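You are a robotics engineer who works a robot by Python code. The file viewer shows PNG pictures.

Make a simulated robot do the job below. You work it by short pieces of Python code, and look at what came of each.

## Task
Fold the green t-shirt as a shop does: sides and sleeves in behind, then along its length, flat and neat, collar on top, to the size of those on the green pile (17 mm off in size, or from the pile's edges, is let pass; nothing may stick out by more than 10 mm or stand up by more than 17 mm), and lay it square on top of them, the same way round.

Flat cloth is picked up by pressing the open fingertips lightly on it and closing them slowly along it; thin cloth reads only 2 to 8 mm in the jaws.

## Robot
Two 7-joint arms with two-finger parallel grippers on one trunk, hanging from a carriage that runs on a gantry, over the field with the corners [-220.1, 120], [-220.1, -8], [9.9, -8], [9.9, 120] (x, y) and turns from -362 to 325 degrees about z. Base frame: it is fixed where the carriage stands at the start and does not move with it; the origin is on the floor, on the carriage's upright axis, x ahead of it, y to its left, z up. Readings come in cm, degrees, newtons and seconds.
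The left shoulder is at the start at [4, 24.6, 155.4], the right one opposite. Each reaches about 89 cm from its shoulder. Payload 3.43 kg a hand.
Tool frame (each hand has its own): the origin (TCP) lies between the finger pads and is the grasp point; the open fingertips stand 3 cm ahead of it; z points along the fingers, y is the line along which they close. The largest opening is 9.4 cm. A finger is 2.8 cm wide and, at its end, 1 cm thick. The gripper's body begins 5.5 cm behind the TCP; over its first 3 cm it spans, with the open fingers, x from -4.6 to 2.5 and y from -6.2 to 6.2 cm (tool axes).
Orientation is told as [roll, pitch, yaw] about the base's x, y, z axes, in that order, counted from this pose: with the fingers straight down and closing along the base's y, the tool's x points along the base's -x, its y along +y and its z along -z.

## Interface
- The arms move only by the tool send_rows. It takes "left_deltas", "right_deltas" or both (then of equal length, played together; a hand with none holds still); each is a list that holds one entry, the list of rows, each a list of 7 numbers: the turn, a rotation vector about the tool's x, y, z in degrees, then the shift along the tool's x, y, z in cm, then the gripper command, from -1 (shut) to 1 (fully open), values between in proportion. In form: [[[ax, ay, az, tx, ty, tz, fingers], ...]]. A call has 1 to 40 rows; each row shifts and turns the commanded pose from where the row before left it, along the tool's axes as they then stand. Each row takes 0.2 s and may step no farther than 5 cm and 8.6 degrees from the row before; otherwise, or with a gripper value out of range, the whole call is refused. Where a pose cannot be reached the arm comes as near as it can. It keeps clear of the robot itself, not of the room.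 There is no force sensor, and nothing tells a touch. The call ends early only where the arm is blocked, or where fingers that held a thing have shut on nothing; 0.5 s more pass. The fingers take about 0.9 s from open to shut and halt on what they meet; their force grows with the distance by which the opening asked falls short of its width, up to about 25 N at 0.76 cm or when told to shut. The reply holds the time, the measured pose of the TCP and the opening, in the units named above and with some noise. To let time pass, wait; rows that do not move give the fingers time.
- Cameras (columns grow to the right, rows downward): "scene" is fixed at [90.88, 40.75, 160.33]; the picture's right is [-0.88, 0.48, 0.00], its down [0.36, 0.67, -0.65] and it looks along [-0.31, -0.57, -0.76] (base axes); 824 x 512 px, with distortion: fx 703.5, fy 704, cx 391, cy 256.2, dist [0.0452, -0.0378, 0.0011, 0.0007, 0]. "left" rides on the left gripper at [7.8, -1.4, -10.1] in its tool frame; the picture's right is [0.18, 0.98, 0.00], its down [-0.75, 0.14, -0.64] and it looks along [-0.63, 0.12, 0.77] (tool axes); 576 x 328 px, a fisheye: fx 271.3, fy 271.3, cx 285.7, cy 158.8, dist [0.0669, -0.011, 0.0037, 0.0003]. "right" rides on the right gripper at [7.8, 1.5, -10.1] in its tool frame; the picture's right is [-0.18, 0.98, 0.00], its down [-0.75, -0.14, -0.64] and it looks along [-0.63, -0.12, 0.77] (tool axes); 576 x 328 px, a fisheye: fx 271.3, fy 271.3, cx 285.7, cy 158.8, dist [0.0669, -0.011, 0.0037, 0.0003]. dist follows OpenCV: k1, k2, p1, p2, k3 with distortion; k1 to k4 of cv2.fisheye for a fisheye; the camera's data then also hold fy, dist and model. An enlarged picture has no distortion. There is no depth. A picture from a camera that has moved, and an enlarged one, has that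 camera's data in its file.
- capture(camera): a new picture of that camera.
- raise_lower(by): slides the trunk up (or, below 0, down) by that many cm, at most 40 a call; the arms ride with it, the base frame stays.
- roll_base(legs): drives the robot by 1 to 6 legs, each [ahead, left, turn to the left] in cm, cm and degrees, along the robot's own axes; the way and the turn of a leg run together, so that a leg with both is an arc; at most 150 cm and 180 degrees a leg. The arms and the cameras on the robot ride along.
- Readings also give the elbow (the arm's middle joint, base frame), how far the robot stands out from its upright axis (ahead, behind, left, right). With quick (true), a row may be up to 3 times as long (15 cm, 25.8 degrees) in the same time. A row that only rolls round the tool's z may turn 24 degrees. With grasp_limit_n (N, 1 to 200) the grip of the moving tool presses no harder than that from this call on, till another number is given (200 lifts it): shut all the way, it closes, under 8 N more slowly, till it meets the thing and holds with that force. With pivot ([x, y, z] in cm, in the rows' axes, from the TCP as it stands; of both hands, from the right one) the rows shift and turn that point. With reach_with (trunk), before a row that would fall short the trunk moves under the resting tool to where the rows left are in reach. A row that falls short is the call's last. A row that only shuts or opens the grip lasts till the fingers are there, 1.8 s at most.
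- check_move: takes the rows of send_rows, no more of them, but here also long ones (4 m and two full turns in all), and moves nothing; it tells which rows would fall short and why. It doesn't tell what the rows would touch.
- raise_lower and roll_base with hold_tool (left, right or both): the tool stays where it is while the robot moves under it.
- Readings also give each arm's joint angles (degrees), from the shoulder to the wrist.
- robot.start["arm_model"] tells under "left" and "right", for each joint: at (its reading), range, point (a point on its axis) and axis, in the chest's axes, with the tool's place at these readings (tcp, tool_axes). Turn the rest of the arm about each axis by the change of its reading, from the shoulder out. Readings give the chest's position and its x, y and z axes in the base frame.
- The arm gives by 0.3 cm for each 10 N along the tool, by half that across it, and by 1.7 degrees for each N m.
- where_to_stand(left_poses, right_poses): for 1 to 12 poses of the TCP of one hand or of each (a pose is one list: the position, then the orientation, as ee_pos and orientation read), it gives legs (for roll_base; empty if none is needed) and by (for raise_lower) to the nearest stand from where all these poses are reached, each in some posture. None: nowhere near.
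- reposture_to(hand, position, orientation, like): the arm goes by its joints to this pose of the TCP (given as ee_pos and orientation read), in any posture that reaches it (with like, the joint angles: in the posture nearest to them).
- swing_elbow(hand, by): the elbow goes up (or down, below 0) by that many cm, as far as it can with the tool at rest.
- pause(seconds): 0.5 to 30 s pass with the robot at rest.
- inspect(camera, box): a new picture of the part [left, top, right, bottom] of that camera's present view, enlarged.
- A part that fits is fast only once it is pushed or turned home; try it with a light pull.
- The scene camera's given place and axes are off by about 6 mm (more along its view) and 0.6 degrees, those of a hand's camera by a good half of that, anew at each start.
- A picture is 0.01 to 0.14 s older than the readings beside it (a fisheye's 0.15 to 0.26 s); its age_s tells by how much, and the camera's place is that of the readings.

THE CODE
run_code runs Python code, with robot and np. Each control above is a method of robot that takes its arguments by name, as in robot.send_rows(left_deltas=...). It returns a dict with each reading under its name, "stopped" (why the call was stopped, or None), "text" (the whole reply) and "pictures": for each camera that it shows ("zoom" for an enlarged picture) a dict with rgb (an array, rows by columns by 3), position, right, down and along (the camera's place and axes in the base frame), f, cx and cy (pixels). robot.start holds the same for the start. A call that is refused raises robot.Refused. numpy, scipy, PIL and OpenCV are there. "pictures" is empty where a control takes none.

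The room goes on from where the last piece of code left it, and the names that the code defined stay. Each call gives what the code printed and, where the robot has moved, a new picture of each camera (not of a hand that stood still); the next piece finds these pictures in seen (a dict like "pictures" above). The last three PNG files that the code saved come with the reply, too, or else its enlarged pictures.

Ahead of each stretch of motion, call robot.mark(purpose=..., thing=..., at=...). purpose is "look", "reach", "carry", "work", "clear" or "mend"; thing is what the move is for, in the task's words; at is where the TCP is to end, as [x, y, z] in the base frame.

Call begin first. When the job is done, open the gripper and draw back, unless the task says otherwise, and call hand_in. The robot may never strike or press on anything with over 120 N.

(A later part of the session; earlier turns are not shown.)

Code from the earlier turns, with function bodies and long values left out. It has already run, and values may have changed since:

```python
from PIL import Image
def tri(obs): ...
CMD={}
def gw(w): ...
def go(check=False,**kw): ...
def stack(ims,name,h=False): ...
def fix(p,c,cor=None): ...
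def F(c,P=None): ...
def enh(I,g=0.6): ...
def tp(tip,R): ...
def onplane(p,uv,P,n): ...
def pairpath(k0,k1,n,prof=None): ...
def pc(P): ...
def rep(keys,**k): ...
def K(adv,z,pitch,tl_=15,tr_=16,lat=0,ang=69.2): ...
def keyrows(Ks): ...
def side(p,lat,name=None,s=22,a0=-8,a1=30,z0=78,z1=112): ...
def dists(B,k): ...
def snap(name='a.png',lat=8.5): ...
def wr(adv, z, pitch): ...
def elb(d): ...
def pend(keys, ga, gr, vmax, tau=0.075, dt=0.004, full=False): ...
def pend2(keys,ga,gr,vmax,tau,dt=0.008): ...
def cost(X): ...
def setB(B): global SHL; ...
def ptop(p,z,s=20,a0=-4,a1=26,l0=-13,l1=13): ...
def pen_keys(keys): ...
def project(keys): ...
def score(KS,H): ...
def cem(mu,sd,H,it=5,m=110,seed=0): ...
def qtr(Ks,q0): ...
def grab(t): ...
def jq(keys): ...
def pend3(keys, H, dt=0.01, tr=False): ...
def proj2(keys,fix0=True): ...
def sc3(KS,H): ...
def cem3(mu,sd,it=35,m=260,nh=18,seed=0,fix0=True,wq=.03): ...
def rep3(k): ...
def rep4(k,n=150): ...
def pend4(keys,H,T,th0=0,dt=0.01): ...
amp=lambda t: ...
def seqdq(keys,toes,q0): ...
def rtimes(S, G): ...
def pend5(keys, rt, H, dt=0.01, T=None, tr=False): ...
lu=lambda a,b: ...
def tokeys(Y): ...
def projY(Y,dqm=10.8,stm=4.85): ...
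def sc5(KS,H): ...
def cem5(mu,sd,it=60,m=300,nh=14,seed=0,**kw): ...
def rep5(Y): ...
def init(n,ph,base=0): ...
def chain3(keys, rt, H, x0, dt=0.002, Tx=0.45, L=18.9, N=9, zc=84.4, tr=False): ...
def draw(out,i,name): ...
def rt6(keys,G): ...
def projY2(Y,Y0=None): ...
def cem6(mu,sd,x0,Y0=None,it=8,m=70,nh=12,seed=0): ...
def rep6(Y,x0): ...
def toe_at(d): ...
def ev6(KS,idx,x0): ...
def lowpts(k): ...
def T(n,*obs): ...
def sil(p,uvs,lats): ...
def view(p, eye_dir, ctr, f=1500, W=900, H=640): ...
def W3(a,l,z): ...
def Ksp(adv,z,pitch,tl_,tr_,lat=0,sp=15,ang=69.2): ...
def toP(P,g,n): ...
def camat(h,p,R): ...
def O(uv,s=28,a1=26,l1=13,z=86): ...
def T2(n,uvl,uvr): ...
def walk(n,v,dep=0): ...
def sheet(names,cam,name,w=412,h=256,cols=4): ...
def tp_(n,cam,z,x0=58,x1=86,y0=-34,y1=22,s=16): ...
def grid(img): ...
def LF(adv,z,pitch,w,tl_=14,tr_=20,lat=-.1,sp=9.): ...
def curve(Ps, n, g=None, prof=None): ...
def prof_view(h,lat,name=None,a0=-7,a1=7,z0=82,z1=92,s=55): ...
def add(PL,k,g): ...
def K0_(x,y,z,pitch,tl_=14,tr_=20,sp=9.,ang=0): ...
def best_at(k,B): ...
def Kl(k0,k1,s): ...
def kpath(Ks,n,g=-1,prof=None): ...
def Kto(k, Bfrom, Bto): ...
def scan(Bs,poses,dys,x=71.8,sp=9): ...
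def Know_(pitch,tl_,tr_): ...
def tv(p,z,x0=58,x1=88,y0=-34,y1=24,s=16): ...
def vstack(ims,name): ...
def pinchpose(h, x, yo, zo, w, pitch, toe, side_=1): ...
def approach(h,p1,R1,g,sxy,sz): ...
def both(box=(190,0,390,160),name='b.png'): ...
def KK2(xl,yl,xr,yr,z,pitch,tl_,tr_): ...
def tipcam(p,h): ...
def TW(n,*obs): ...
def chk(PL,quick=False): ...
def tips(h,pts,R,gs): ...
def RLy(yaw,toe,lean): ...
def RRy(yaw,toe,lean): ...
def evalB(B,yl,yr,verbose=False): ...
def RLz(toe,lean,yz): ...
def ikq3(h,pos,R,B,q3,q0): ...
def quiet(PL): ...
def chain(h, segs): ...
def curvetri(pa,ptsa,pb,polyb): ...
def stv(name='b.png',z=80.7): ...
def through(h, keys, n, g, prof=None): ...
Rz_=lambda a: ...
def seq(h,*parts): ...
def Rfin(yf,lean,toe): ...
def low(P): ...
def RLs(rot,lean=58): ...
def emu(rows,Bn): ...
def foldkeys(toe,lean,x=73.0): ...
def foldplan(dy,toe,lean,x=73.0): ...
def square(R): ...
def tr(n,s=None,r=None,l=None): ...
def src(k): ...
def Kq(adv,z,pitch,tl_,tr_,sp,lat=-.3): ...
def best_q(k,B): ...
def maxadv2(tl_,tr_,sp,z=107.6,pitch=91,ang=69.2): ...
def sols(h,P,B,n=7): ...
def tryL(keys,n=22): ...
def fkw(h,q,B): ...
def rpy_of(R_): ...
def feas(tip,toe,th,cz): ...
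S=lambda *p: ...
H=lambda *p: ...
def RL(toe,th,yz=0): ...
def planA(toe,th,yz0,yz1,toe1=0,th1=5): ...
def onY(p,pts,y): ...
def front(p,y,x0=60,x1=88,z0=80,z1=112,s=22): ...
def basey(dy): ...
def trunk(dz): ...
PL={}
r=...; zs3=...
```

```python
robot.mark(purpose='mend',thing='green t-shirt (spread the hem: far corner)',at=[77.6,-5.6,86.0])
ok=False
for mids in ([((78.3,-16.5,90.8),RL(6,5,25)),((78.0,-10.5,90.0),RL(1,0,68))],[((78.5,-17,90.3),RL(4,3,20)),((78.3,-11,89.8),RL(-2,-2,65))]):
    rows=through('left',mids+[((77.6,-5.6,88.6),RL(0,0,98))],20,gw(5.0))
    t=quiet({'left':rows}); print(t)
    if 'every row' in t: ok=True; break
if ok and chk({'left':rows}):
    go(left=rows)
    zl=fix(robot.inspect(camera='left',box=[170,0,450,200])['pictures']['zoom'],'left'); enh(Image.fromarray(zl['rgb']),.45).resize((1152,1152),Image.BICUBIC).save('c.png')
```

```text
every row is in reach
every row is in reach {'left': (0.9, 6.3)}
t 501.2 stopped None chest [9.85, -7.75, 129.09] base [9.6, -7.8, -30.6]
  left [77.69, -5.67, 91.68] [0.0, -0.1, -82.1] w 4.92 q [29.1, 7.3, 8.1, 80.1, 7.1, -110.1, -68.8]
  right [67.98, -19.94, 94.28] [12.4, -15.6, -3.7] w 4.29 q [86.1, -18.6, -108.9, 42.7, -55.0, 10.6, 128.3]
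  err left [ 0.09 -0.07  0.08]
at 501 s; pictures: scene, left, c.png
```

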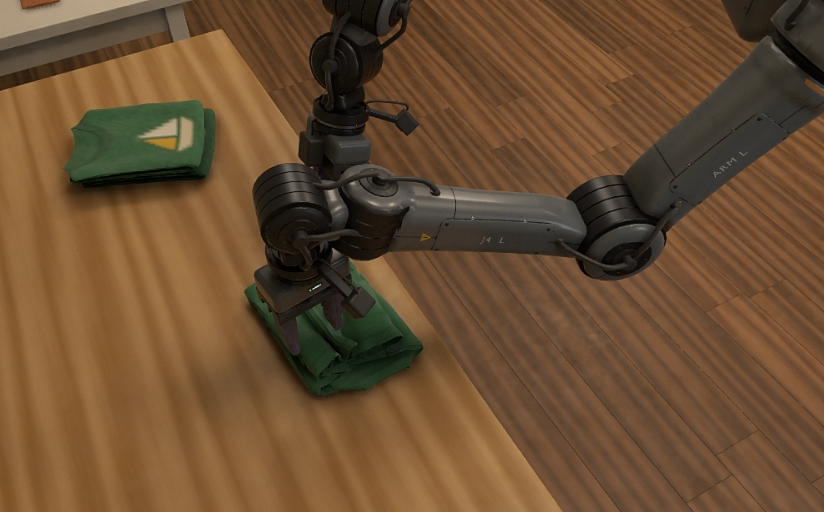

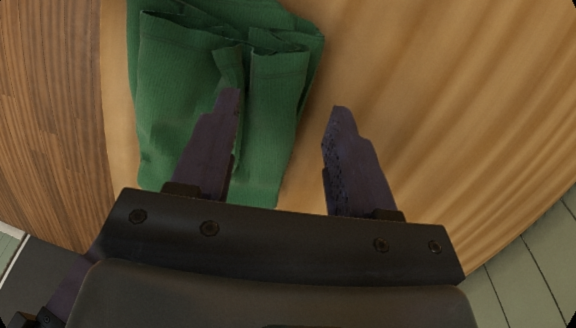

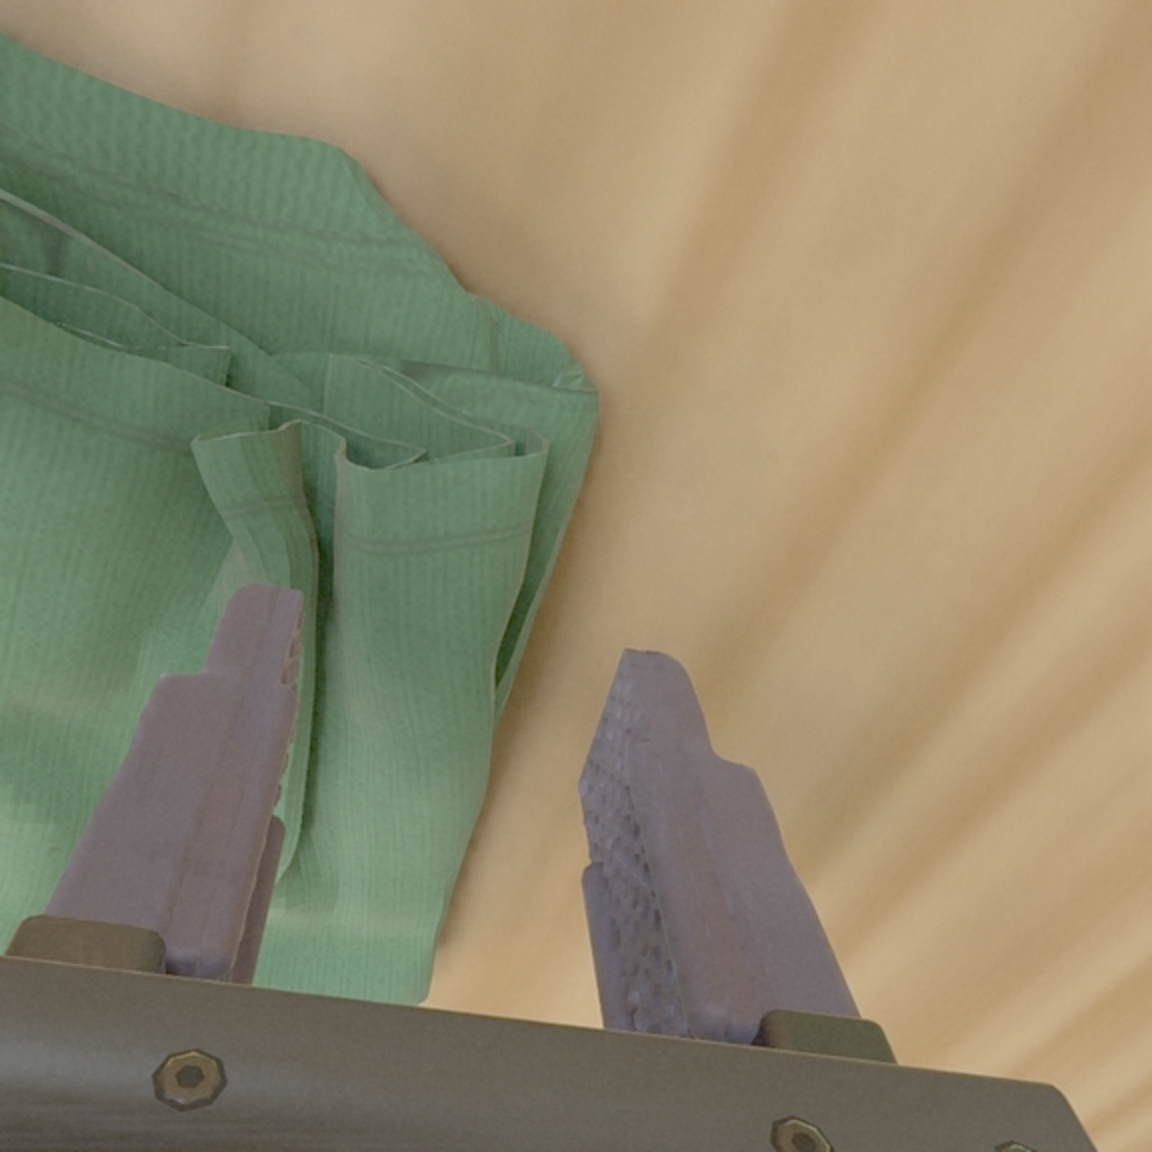

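```python
for n,s,l in (('front far fold',(513,612),(546,445)),('back far fold',(528,592),(513,441)),('back Z',(570,553),(425,455)),('tube top',(612,497),(343,452)),('tube top2',(598,498),(372,470)),('pleat top',(702,437),(193,440)),('pleat R',(655,508),(300,423)),('far flap corner',(665,570),(330,357)),('near flap corner',(722,517),(230,347)),('far shoulder',(500,693),(597,390)),('neck',(737,672),(342,148)),('far nose',(145,183),(430,995)),('valley',(625,522),(340,437))):
    print(n,*tri([(zs3,S(*s)),(zl,H(*l))]))
curvetri(zl,[H(*p) for p in [(528,530),(510,610),(495,680),(490,780),(460,870)]],zs3,[S(*p) for p in [(513,612),(470,565),(440,520),(418,472),(340,425),(290,378),(255,330),(215,270)]])
curvetri(zl,[H(*p) for p in [(380,552),(450,545),(500,535)]],zs3,[S(*p) for p in [(575,458),(550,468),(520,500),(490,540),(472,565)]])
```

```text
front far fold [78.81 -2.92 83.26] [0.1, 0.1]
back far fold [78.21 -3.08 83.43] [0.0, 0.0]
back Z [76.68 -4.04 82.74] [0.06, 0.06]
tube top [75.2  -4.15 84.08] [0.06, 0.06]
tube top2 [75.72 -4.03 84.66] [0.04, 0.04]
pleat top [72.36 -4.87 83.82] [0.05, 0.05]
pleat R [74.11 -4.33 82.5 ] [0.08, 0.08]
far flap corner [74.35 -3.37 80.96] [0.04, 0.04]
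near flap corner [72.46 -3.65 81.69] [0.03, 0.03]
far shoulder [79.76 -2.07 81.26] [0.1, 0.1]
neck [73.83  0.01 80.4 ] [0.1, 0.1]
far nose [ 81.92 -20.77  82.28] [0.18, 0.18]
valley [74.95 -4.36 82.42] [0.06, 0.06]
[264. 265.] [79.15 -4.68 83.3 ] [0.0, 0.0] [312. 375.]
[255. 305.] [79.32 -6.26 83.79] [0.01, 0.01] [290. 339.]
[247.5 340. ] [79.56 -7.86 84.02] [0.01, 0.01] [267. 307.]
[245. 390.] [ 80.61 -11.03  83.24] [0.0, 0.0] [213. 270.]
[230. 435.] [ 81.08 -14.82  82.51] [0.01, 0.01] [168. 217.]
[190. 276.] [76.37 -6.12 83.28] [0.0, 0.0] [362. 317.]
[225.  272.5] [78.3  -7.37 78.56] [0.0, 0.0] [315. 377.]
[250.  267.5] [78.87 -5.46 81.84] [0.04, 0.04] [315. 377.]
at 501 s; pictures: none, as the robot has not moved
```

```python
R1=RL(-8,0,98); c=np.array((77.2,-5.6,83.1))
rows=through('left',[((76.9,-5.6,85.6),R1),(c,R1)],9,gw(4.2))
rows+=[tp(c+[dx,.14*dx,dz],R1)+(g,) for dx,dz,g in ((0,0,gw(3.4)),(.15,-.05,gw(2.6)),(.3,-.05,gw(1.7)),(.4,0,-1),(.4,0,-1))]
if chk({'left':rows}):
    go(left=rows)
    zl=fix(robot.inspect(camera='left',box=[190,10,390,180])['pictures']['zoom'],'left'); enh(Image.fromarray(zl['rgb']),.45).resize((1000,1000),Image.BICUBIC).save('c.png')
    zs3=fix(robot.inspect(camera='scene',box=[265,310,385,400])['pictures']['zoom'],'scene'); enh(Image.fromarray(zs3['rgb']),0.45).resize((1236,767),Image.BICUBIC).save('b.png')
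```

```text
every row is in reach {'left': (1.0, 2.2)}
t 505.5 stopped None chest [9.84, -7.75, 129.09] base [9.6, -7.8, -30.6]
  left [77.25, -5.57, 86.16] [8.0, -1.3, -82.2] w 0.42 q [21.7, 6.8, 6.7, 82.0, 7.1, -96.8, -66.9]
  right [67.96, -19.93, 94.27] [12.4, -15.6, -3.7] w 4.29 q [86.1, -18.6, -108.9, 42.7, -55.0, 10.6, 128.3]
  err left [ 0.07 -0.03  0.09]
at 506 s; pictures: scene, left, c.png, b.png
```

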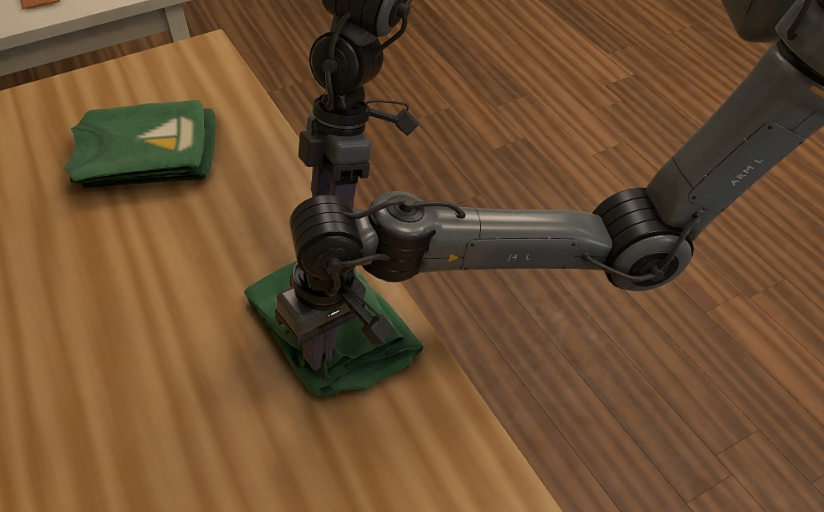

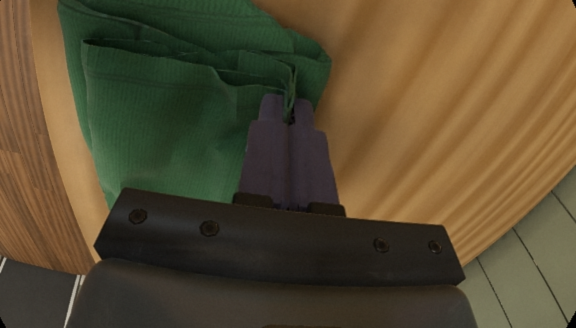

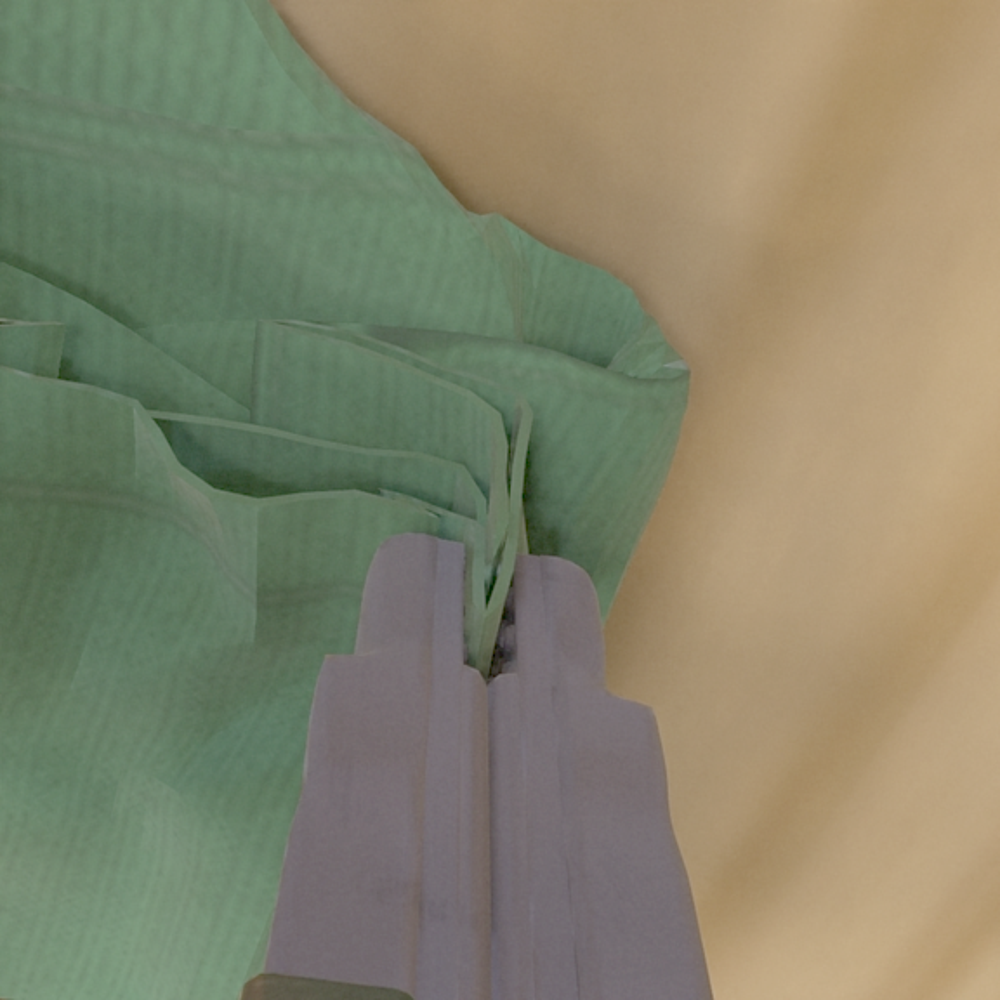

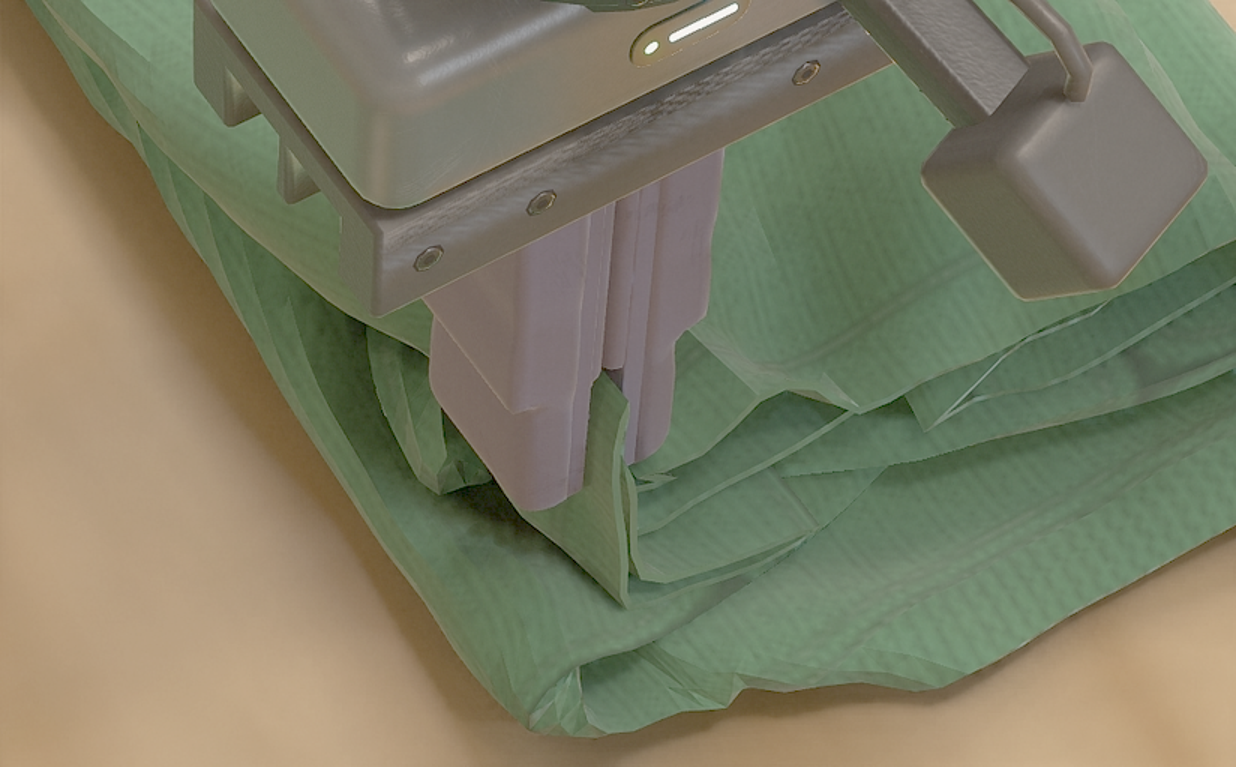

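```python
R2=RL(2,0,98)
rows=seq('left',lambda:through('left',[((78.7,-5.4,82.9),R2)],4,-1),
    lambda:[tp(t,R2)+(gw(w),) for t,w in (((78.9,-5.4,83.0),1.6),((79.7,-5.3,83.3),2.8),((80.4,-5.2,83.9),3.0),((81.0,-5.1,84.8),3.0))],
    lambda:through('left',[((80.5,-5.1,87.2),RL(-2,0,98)),((75.5,-5.3,88.3),RL(-12,0,96)),((67.0,-5.5,87.3),RL(-22,0,93))],16,gw(4.4)))
if chk({'left':rows}):
    go(left=rows)
    zl=fix(robot.inspect(camera='left',box=[190,0,450,200])['pictures']['zoom'],'left'); enh(Image.fromarray(zl['rgb']),.45).resize((1152,1152),Image.BICUBIC).save('c.png')
    zs3=fix(robot.inspect(camera='scene',box=[240,260,440,410])['pictures']['zoom'],'scene'); enh(Image.fromarray(zs3['rgb']),0.45).resize((1236,767),Image.BICUBIC).save('b.png')
```

```text
every row is in reach {'left': (1.4, 3.5)}
t 510.8 stopped None chest [9.85, -7.75, 128.99] base [9.6, -7.8, -30.6]
  left [65.95, -5.52, 90.23] [21.8, -1.2, -87.0] w 4.23 q [0.6, 16.0, -8.5, 115.3, 12.9, -97.0, -57.6]
  right [68.0, -19.91, 94.29] [12.4, -15.6, -3.7] w 4.29 q [86.2, -18.7, -108.8, 42.7, -55.1, 10.7, 128.3]
  err left [ 0.07 -0.02  0.15]
at 511 s; pictures: scene, left, c.png, b.png
```

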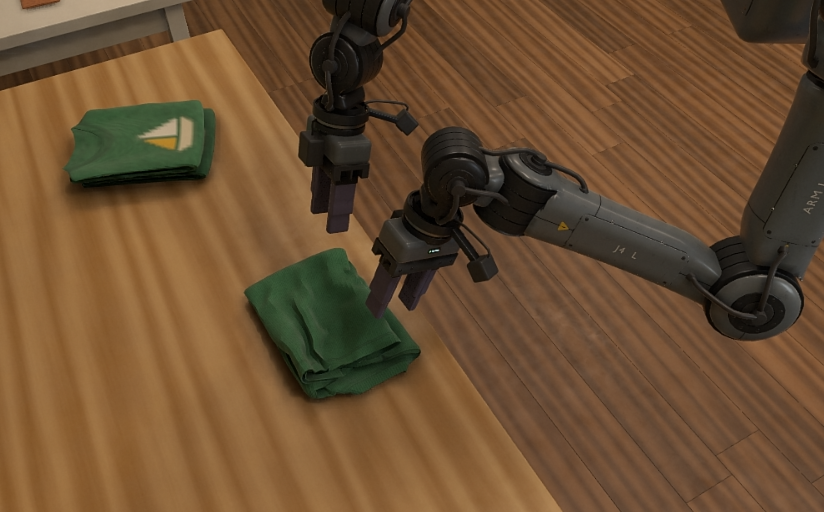

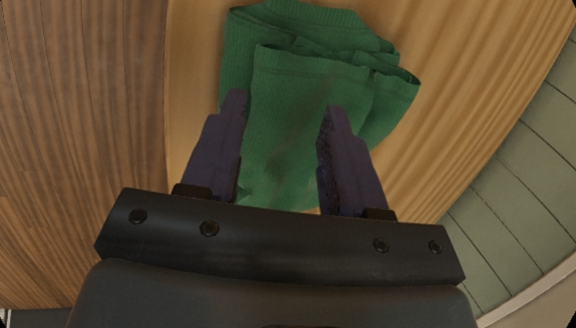

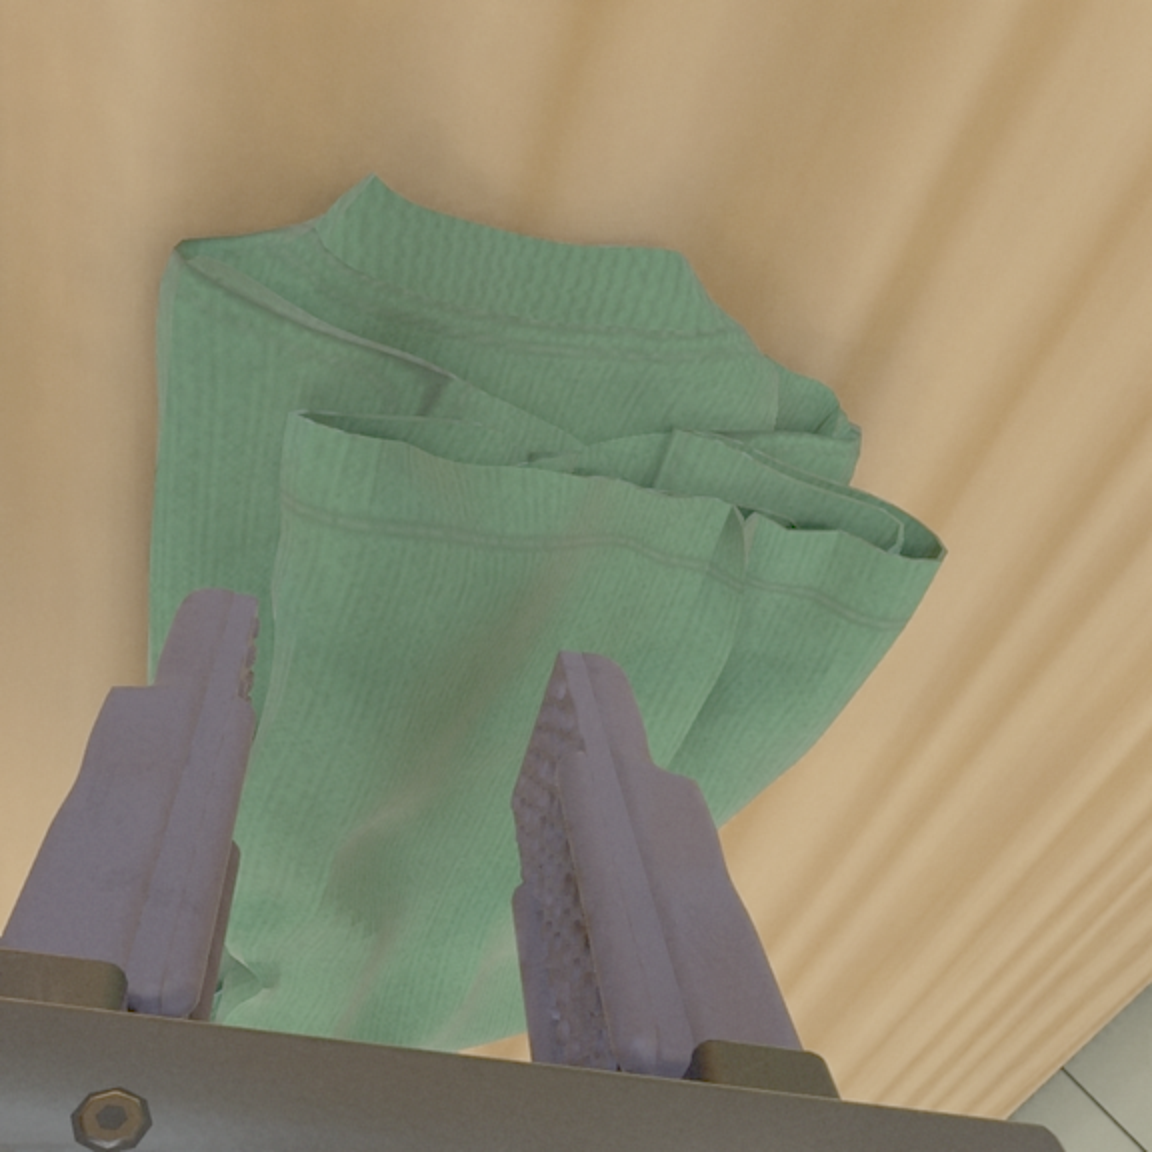

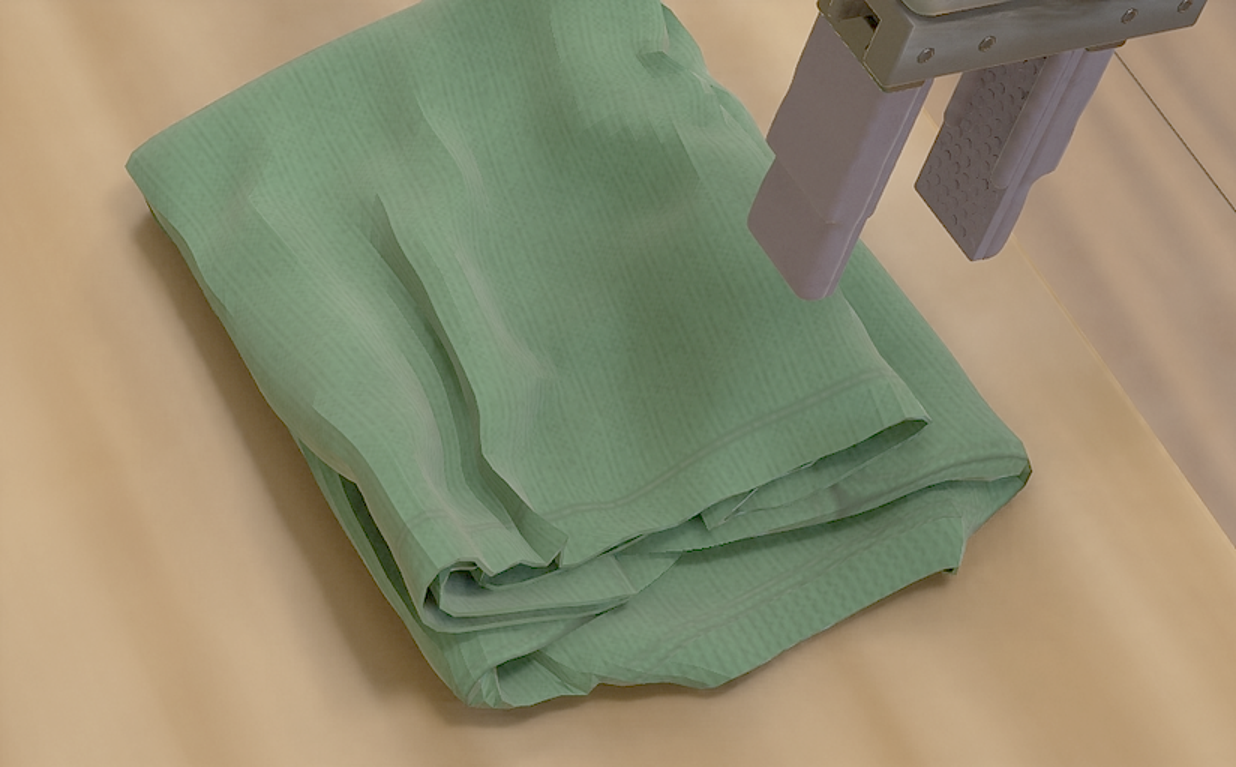

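```python
for n,s,l in (('near hem corner',(928,422),(295,412)),('near shoulder',(1031,468),(178,248)),('near neck',(957,571),(374,176)),('far neck',(718,686),(680,251)),('far shoulder',(470,703),(860,432)),('far hem fold',(422,610),(946,552)),('far flap corner',(635,595),(678,431)),('near flap corner',(708,530),(528,458)),('ridge',(567,537),(736,507)),('valley',(548,565),(755,513))):
    print(n,*tri([(zs3,S(*s)),(zl,H(*l))]))
print('near hem fold'); curvetri(zl,[H(*p) for p in [(282,495),(275,580),(265,690)]],zs3,[S(*p) for p in [(928,422),(885,365),(860,325),(840,292),(780,200)]])
print('near collar fold'); curvetri(zl,[H(*p) for p in [(160,300),(157,430),(150,560)]],zs3,[S(*p) for p in [(1031,468),(1020,440),(990,405),(930,325),(862,240)]])
print('stitch'); curvetri(zl,[H(*p) for p in [(330,515),(400,535),(480,545),(560,545)]],zs3,[S(*p) for p in [(888,372),(850,380),(790,408),(720,445),(660,485),(620,503),(545,512)]])
pr_=fix(robot.capture(camera='right')['pictures']['right'],'right')
stack([tv(zs3,82.5,60,86,-26,6,22),tv(F('left'),82,60,86,-26,6,22)],'a.png',True)
```

```text
near hem corner [66.8  -3.19 82.18] [0.04, 0.04]
near shoulder [64.81 -1.27 81.09] [0.05, 0.05]
near neck [67.94  0.29 80.82] [0.08, 0.08]
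far neck [74.67  0.2  80.52] [0.01, 0.01]
far shoulder [80.48 -2.07 81.49] [0.19, 0.19]
far hem fold [80.91 -3.24 84.79] [0.29, 0.29]
far flap corner [75.54 -2.75 81.43] [0.09, 0.09]
near flap corner [72.81 -4.07 80.41] [0.04, 0.04]
ridge [76.61 -3.88 83.04] [0.16, 0.16]
valley [77.33 -3.82 82.76] [0.08, 0.08]
near hem fold
[141.  247.5] [66.86 -4.73 82.13] [0.0, 0.0] [597. 253.]
[137.5 290. ] [66.93 -6.3  82.33] [0.0, 0.0] [576. 221.]
[132.5 345. ] [66.99 -8.55 82.69] [0.0, 0.0] [548. 176.]
near collar fold
[ 80. 150.] [64.62 -2.1  81.11] [0.0, 0.0] [680. 293.]
[ 78.5 215. ] [64.76 -4.2  81.03] [0.01, 0.01] [650. 257.]
[ 75. 280.] [64.86 -6.7  80.97] [0.01, 0.01] [617. 213.]
stitch
[165.  257.5] [67.57 -4.73 82.82] [0.0, 0.0] [581. 250.]
[200.  267.5] [69.48 -5.38 81.97] [0.0, 0.0] [530. 270.]
[240.  272.5] [73.66 -7.1  78.27] [0.0, 0.0] [420. 332.]
[280.  272.5] [74.66 -6.14 80.1 ] [0.0, 0.0] [405. 336.]
at 511 s; pictures: a.png
```

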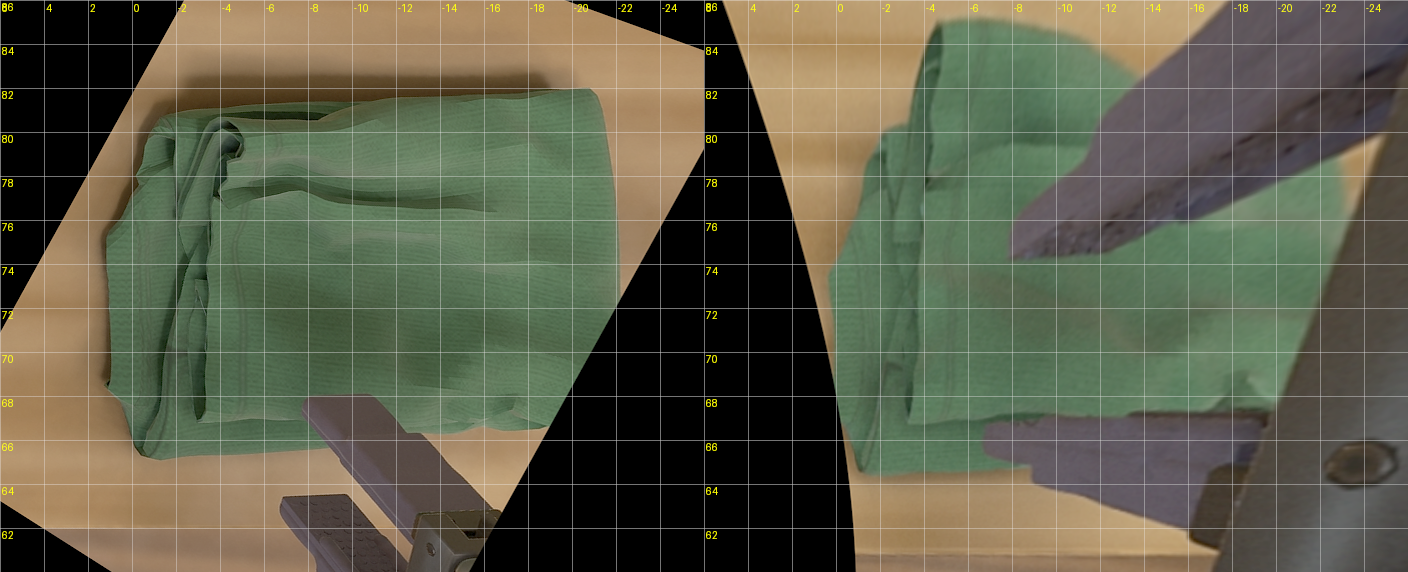

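```python
robot.mark(purpose='mend',thing='green t-shirt (spread the hem: near corner)',at=[68.2,-5.3,84.7])
for toe in (0,-3,-6):
    R1=RL(toe,0,92); c=np.array((68.25,-5.3,81.72))
    rows=through('left',[((67.9,-5.4,84.3),RL(toe-7,0,92)),(c,R1)],10,gw(3.9))
    rows+=[tp(c+[dx,0,dz],R1)+(g,) for dx,dz,g in ((0,0,gw(3.9)),(-.15,0,gw(3.2)),(-.3,0,gw(2.5)),(-.45,0.03,gw(1.8)),(-.6,.1,-1),(-.6,.25,-1),(-.6,.45,-1))]
    if chk({'left':rows}):
        go(left=rows)
        zl=fix(robot.inspect(camera='left',box=[190,10,390,180])['pictures']['zoom'],'left'); enh(Image.fromarray(zl['rgb']),.45).resize((1000,1000),Image.BICUBIC).save('c.png')
        zs3=fix(robot.inspect(camera='scene',box=[280,300,440,410])['pictures']['zoom'],'scene'); enh(Image.fromarray(zs3['rgb']),0.45).resize((1236,767),Image.BICUBIC).save('b.png')
        break
```

```text
every row is in reach {'left': (0.8, 3.4)}
t 514.4 stopped None chest [9.86, -7.75, 128.99] base [9.6, -7.8, -30.6]
  left [67.77, -5.29, 85.32] [0.2, -0.2, -88.0] w 0.42 q [10.9, 3.9, 5.1, 96.3, 9.9, -107.5, -72.6]
  right [68.01, -19.91, 94.29] [12.4, -15.6, -3.7] w 4.29 q [86.2, -18.7, -108.8, 42.7, -55.1, 10.7, 128.3]
  err left [0.12 0.01 0.15]
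at 515 s; pictures: scene, left, c.png, b.png
```

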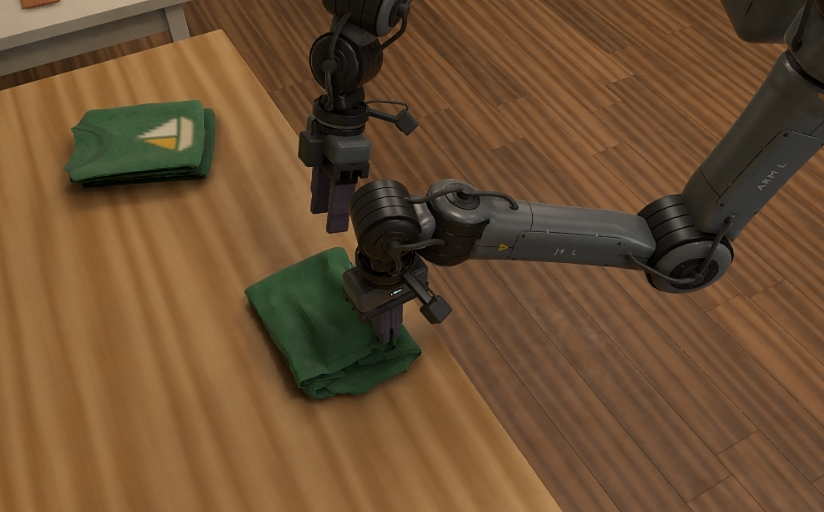

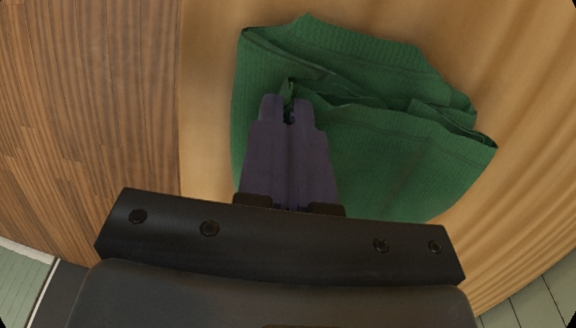

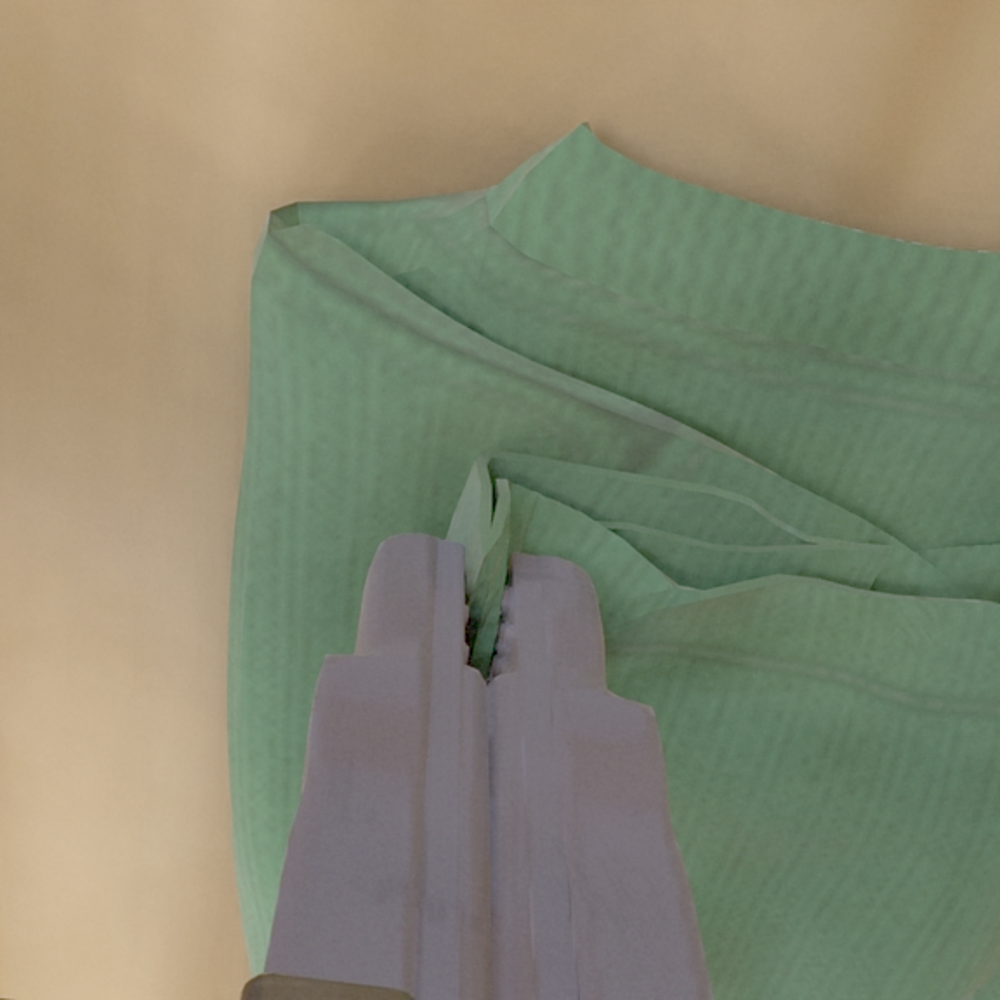

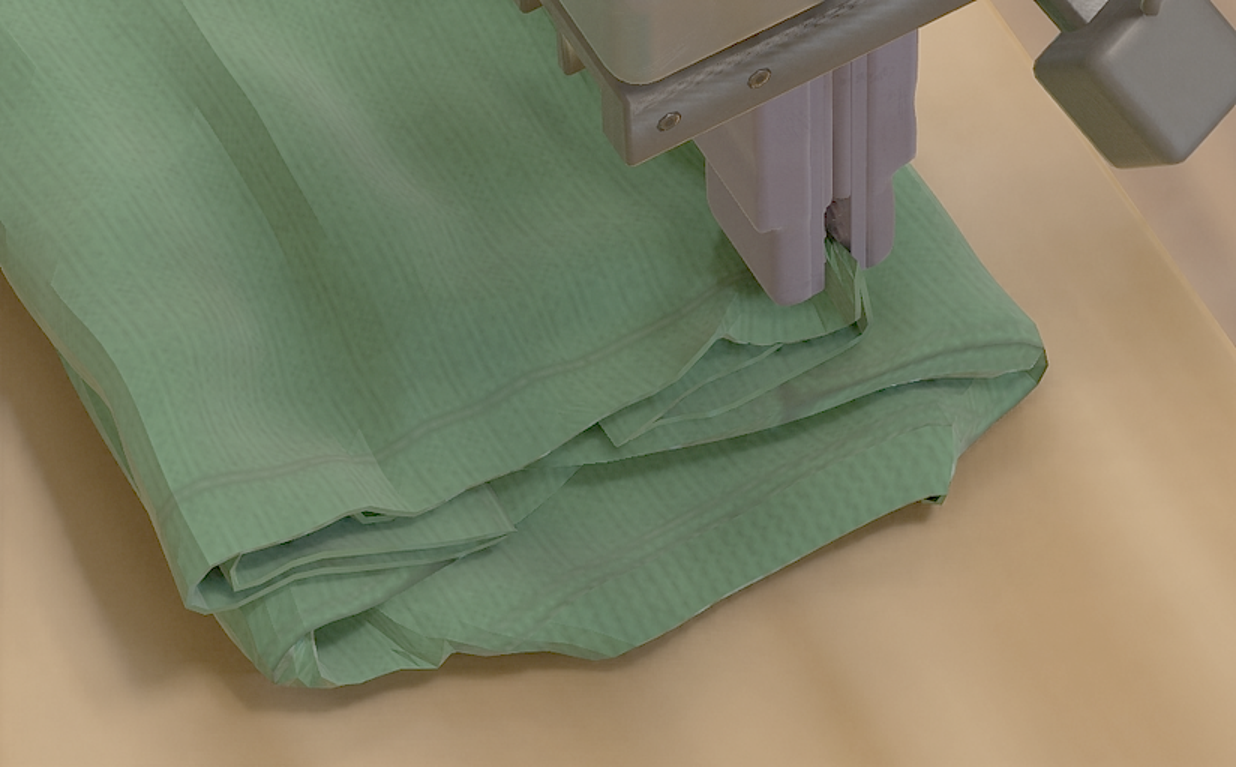

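```python
R2=RL(-14,0,92)
rows=seq('left',lambda:through('left',[((66.6,-5.3,82.35),R2)],5,-1),
    lambda:[tp(t,R2)+(gw(w),) for t,w in (((66.4,-5.3,82.45),1.6),((65.6,-5.3,82.8),2.8),((64.9,-5.3,83.5),3.0),((64.5,-5.3,84.6),3.0))],
    lambda:through('left',[((65.5,-5.6,87.2),RL(-14,0,88)),((71.5,-8.5,89.5),RL(-9,0,72))],9,gw(4.4)))
if chk({'left':rows}):
    go(left=rows)
    zl=fix(robot.inspect(camera='left',box=[160,0,420,200])['pictures']['zoom'],'left'); enh(Image.fromarray(zl['rgb']),.45).resize((1152,1152),Image.BICUBIC).save('c.png')
    zs3=fix(robot.inspect(camera='scene',box=[240,260,440,410])['pictures']['zoom'],'scene'); enh(Image.fromarray(zs3['rgb']),0.45).resize((1236,767),Image.BICUBIC).save('b.png')
```

```text
every row is in reach {'left': (1.6, 4.8)}
t 518.5 stopped None chest [9.85, -7.75, 128.99] base [9.6, -7.8, -30.6]
  left [71.19, -8.44, 92.6] [8.5, 2.6, -107.7] w 4.5 q [17.3, 5.6, 1.9, 99.6, 2.5, -109.1, -82.7]
  right [68.0, -19.91, 94.29] [12.4, -15.6, -3.7] w 4.29 q [86.2, -18.7, -108.8, 42.7, -55.1, 10.7, 128.3]
  err left [0.16 0.06 0.14]
at 519 s; pictures: scene, left, c.png, b.png
```

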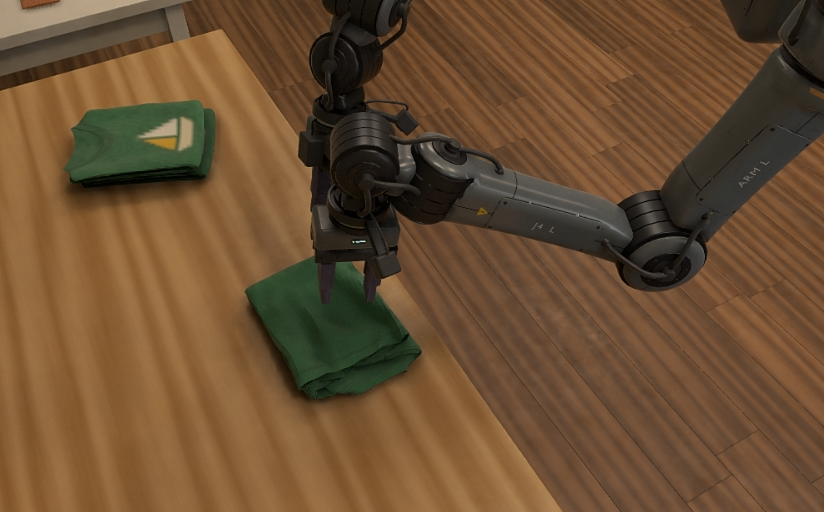

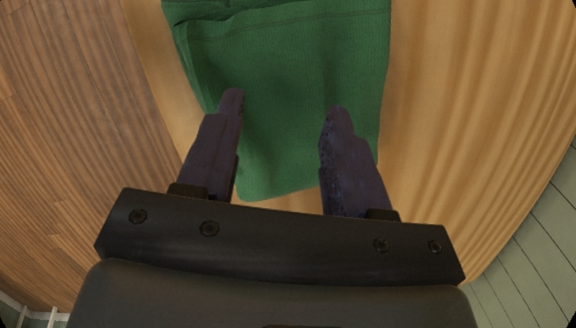

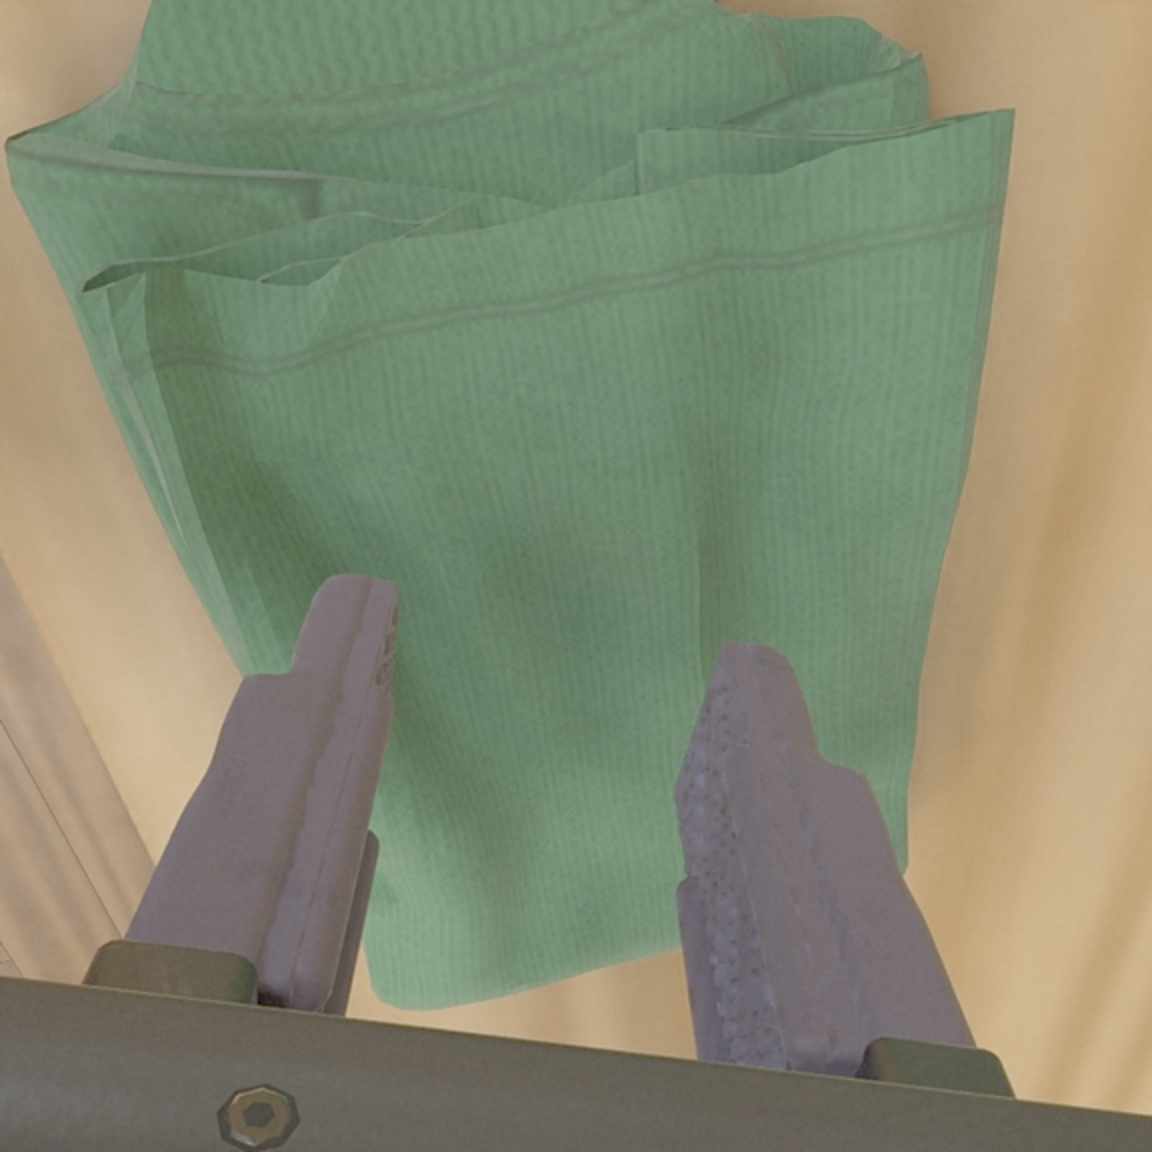

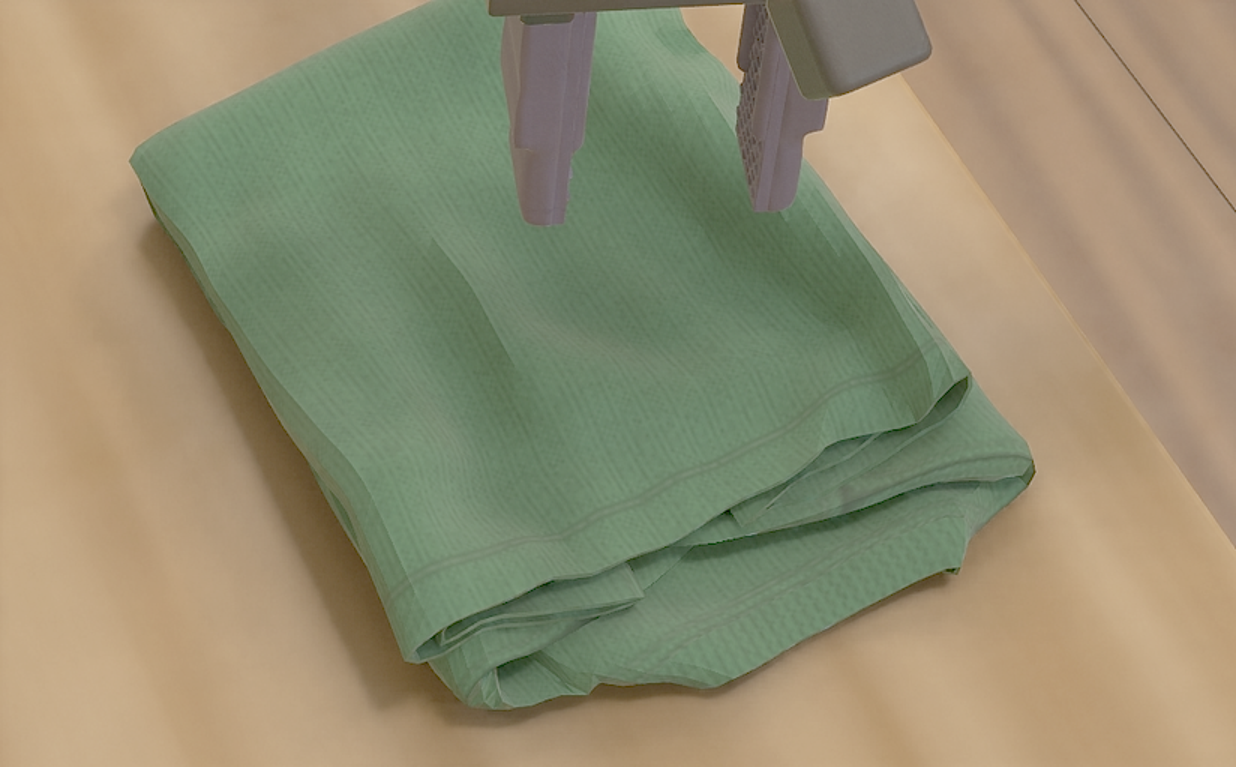

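```python
for n,s,l in (('near hem corner',(970,378),(83,289)),('near shoulder',(1034,468),(8,142)),('far shoulder',(472,705),(920,56)),('far hem fold',(408,660),(1014,110)),('far flap corner',(642,598),(638,132)),('near flap corner',(742,530),(474,200)),('far nose',(131,160),(908,868))):
    print(n,*tri([(zs3,S(*s)),(zl,H(*l))]))
pr_=fix(robot.capture(camera='right')['pictures']['right'],'right'); pl=fix(robot.capture(camera='left')['pictures']['left'],'left')
stack([tv(zs3,82.3,60,86,-26,4,22),tv(pr_,81.7,60,86,-26,4,22),tv(pl,82,60,86,-26,4,22)],'a.png',True)
z_=fix(robot.inspect(camera='scene',box=[295,360,395,410])['pictures']['zoom'],'scene'); enh(Image.fromarray(z_['rgb']),0.4).resize((1236,767),Image.BICUBIC).save('b.png')
```

```text
near hem corner [65.52 -3.37 82.94] [0.09, 0.09]
near shoulder [64.67 -1.37 80.76] [0.06, 0.06]
far shoulder [80.52 -2.1  81.29] [0.23, 0.23]
far hem fold [81.57 -2.99 82.99] [0.15, 0.15]
far flap corner [75.44 -2.62 81.3 ] [0.09, 0.09]
near flap corner [72.33 -3.22 81.22] [0.12, 0.12]
far nose [ 81.78 -20.83  82.58] [0.01, 0.01]
at 519 s; pictures: a.png, b.png
```

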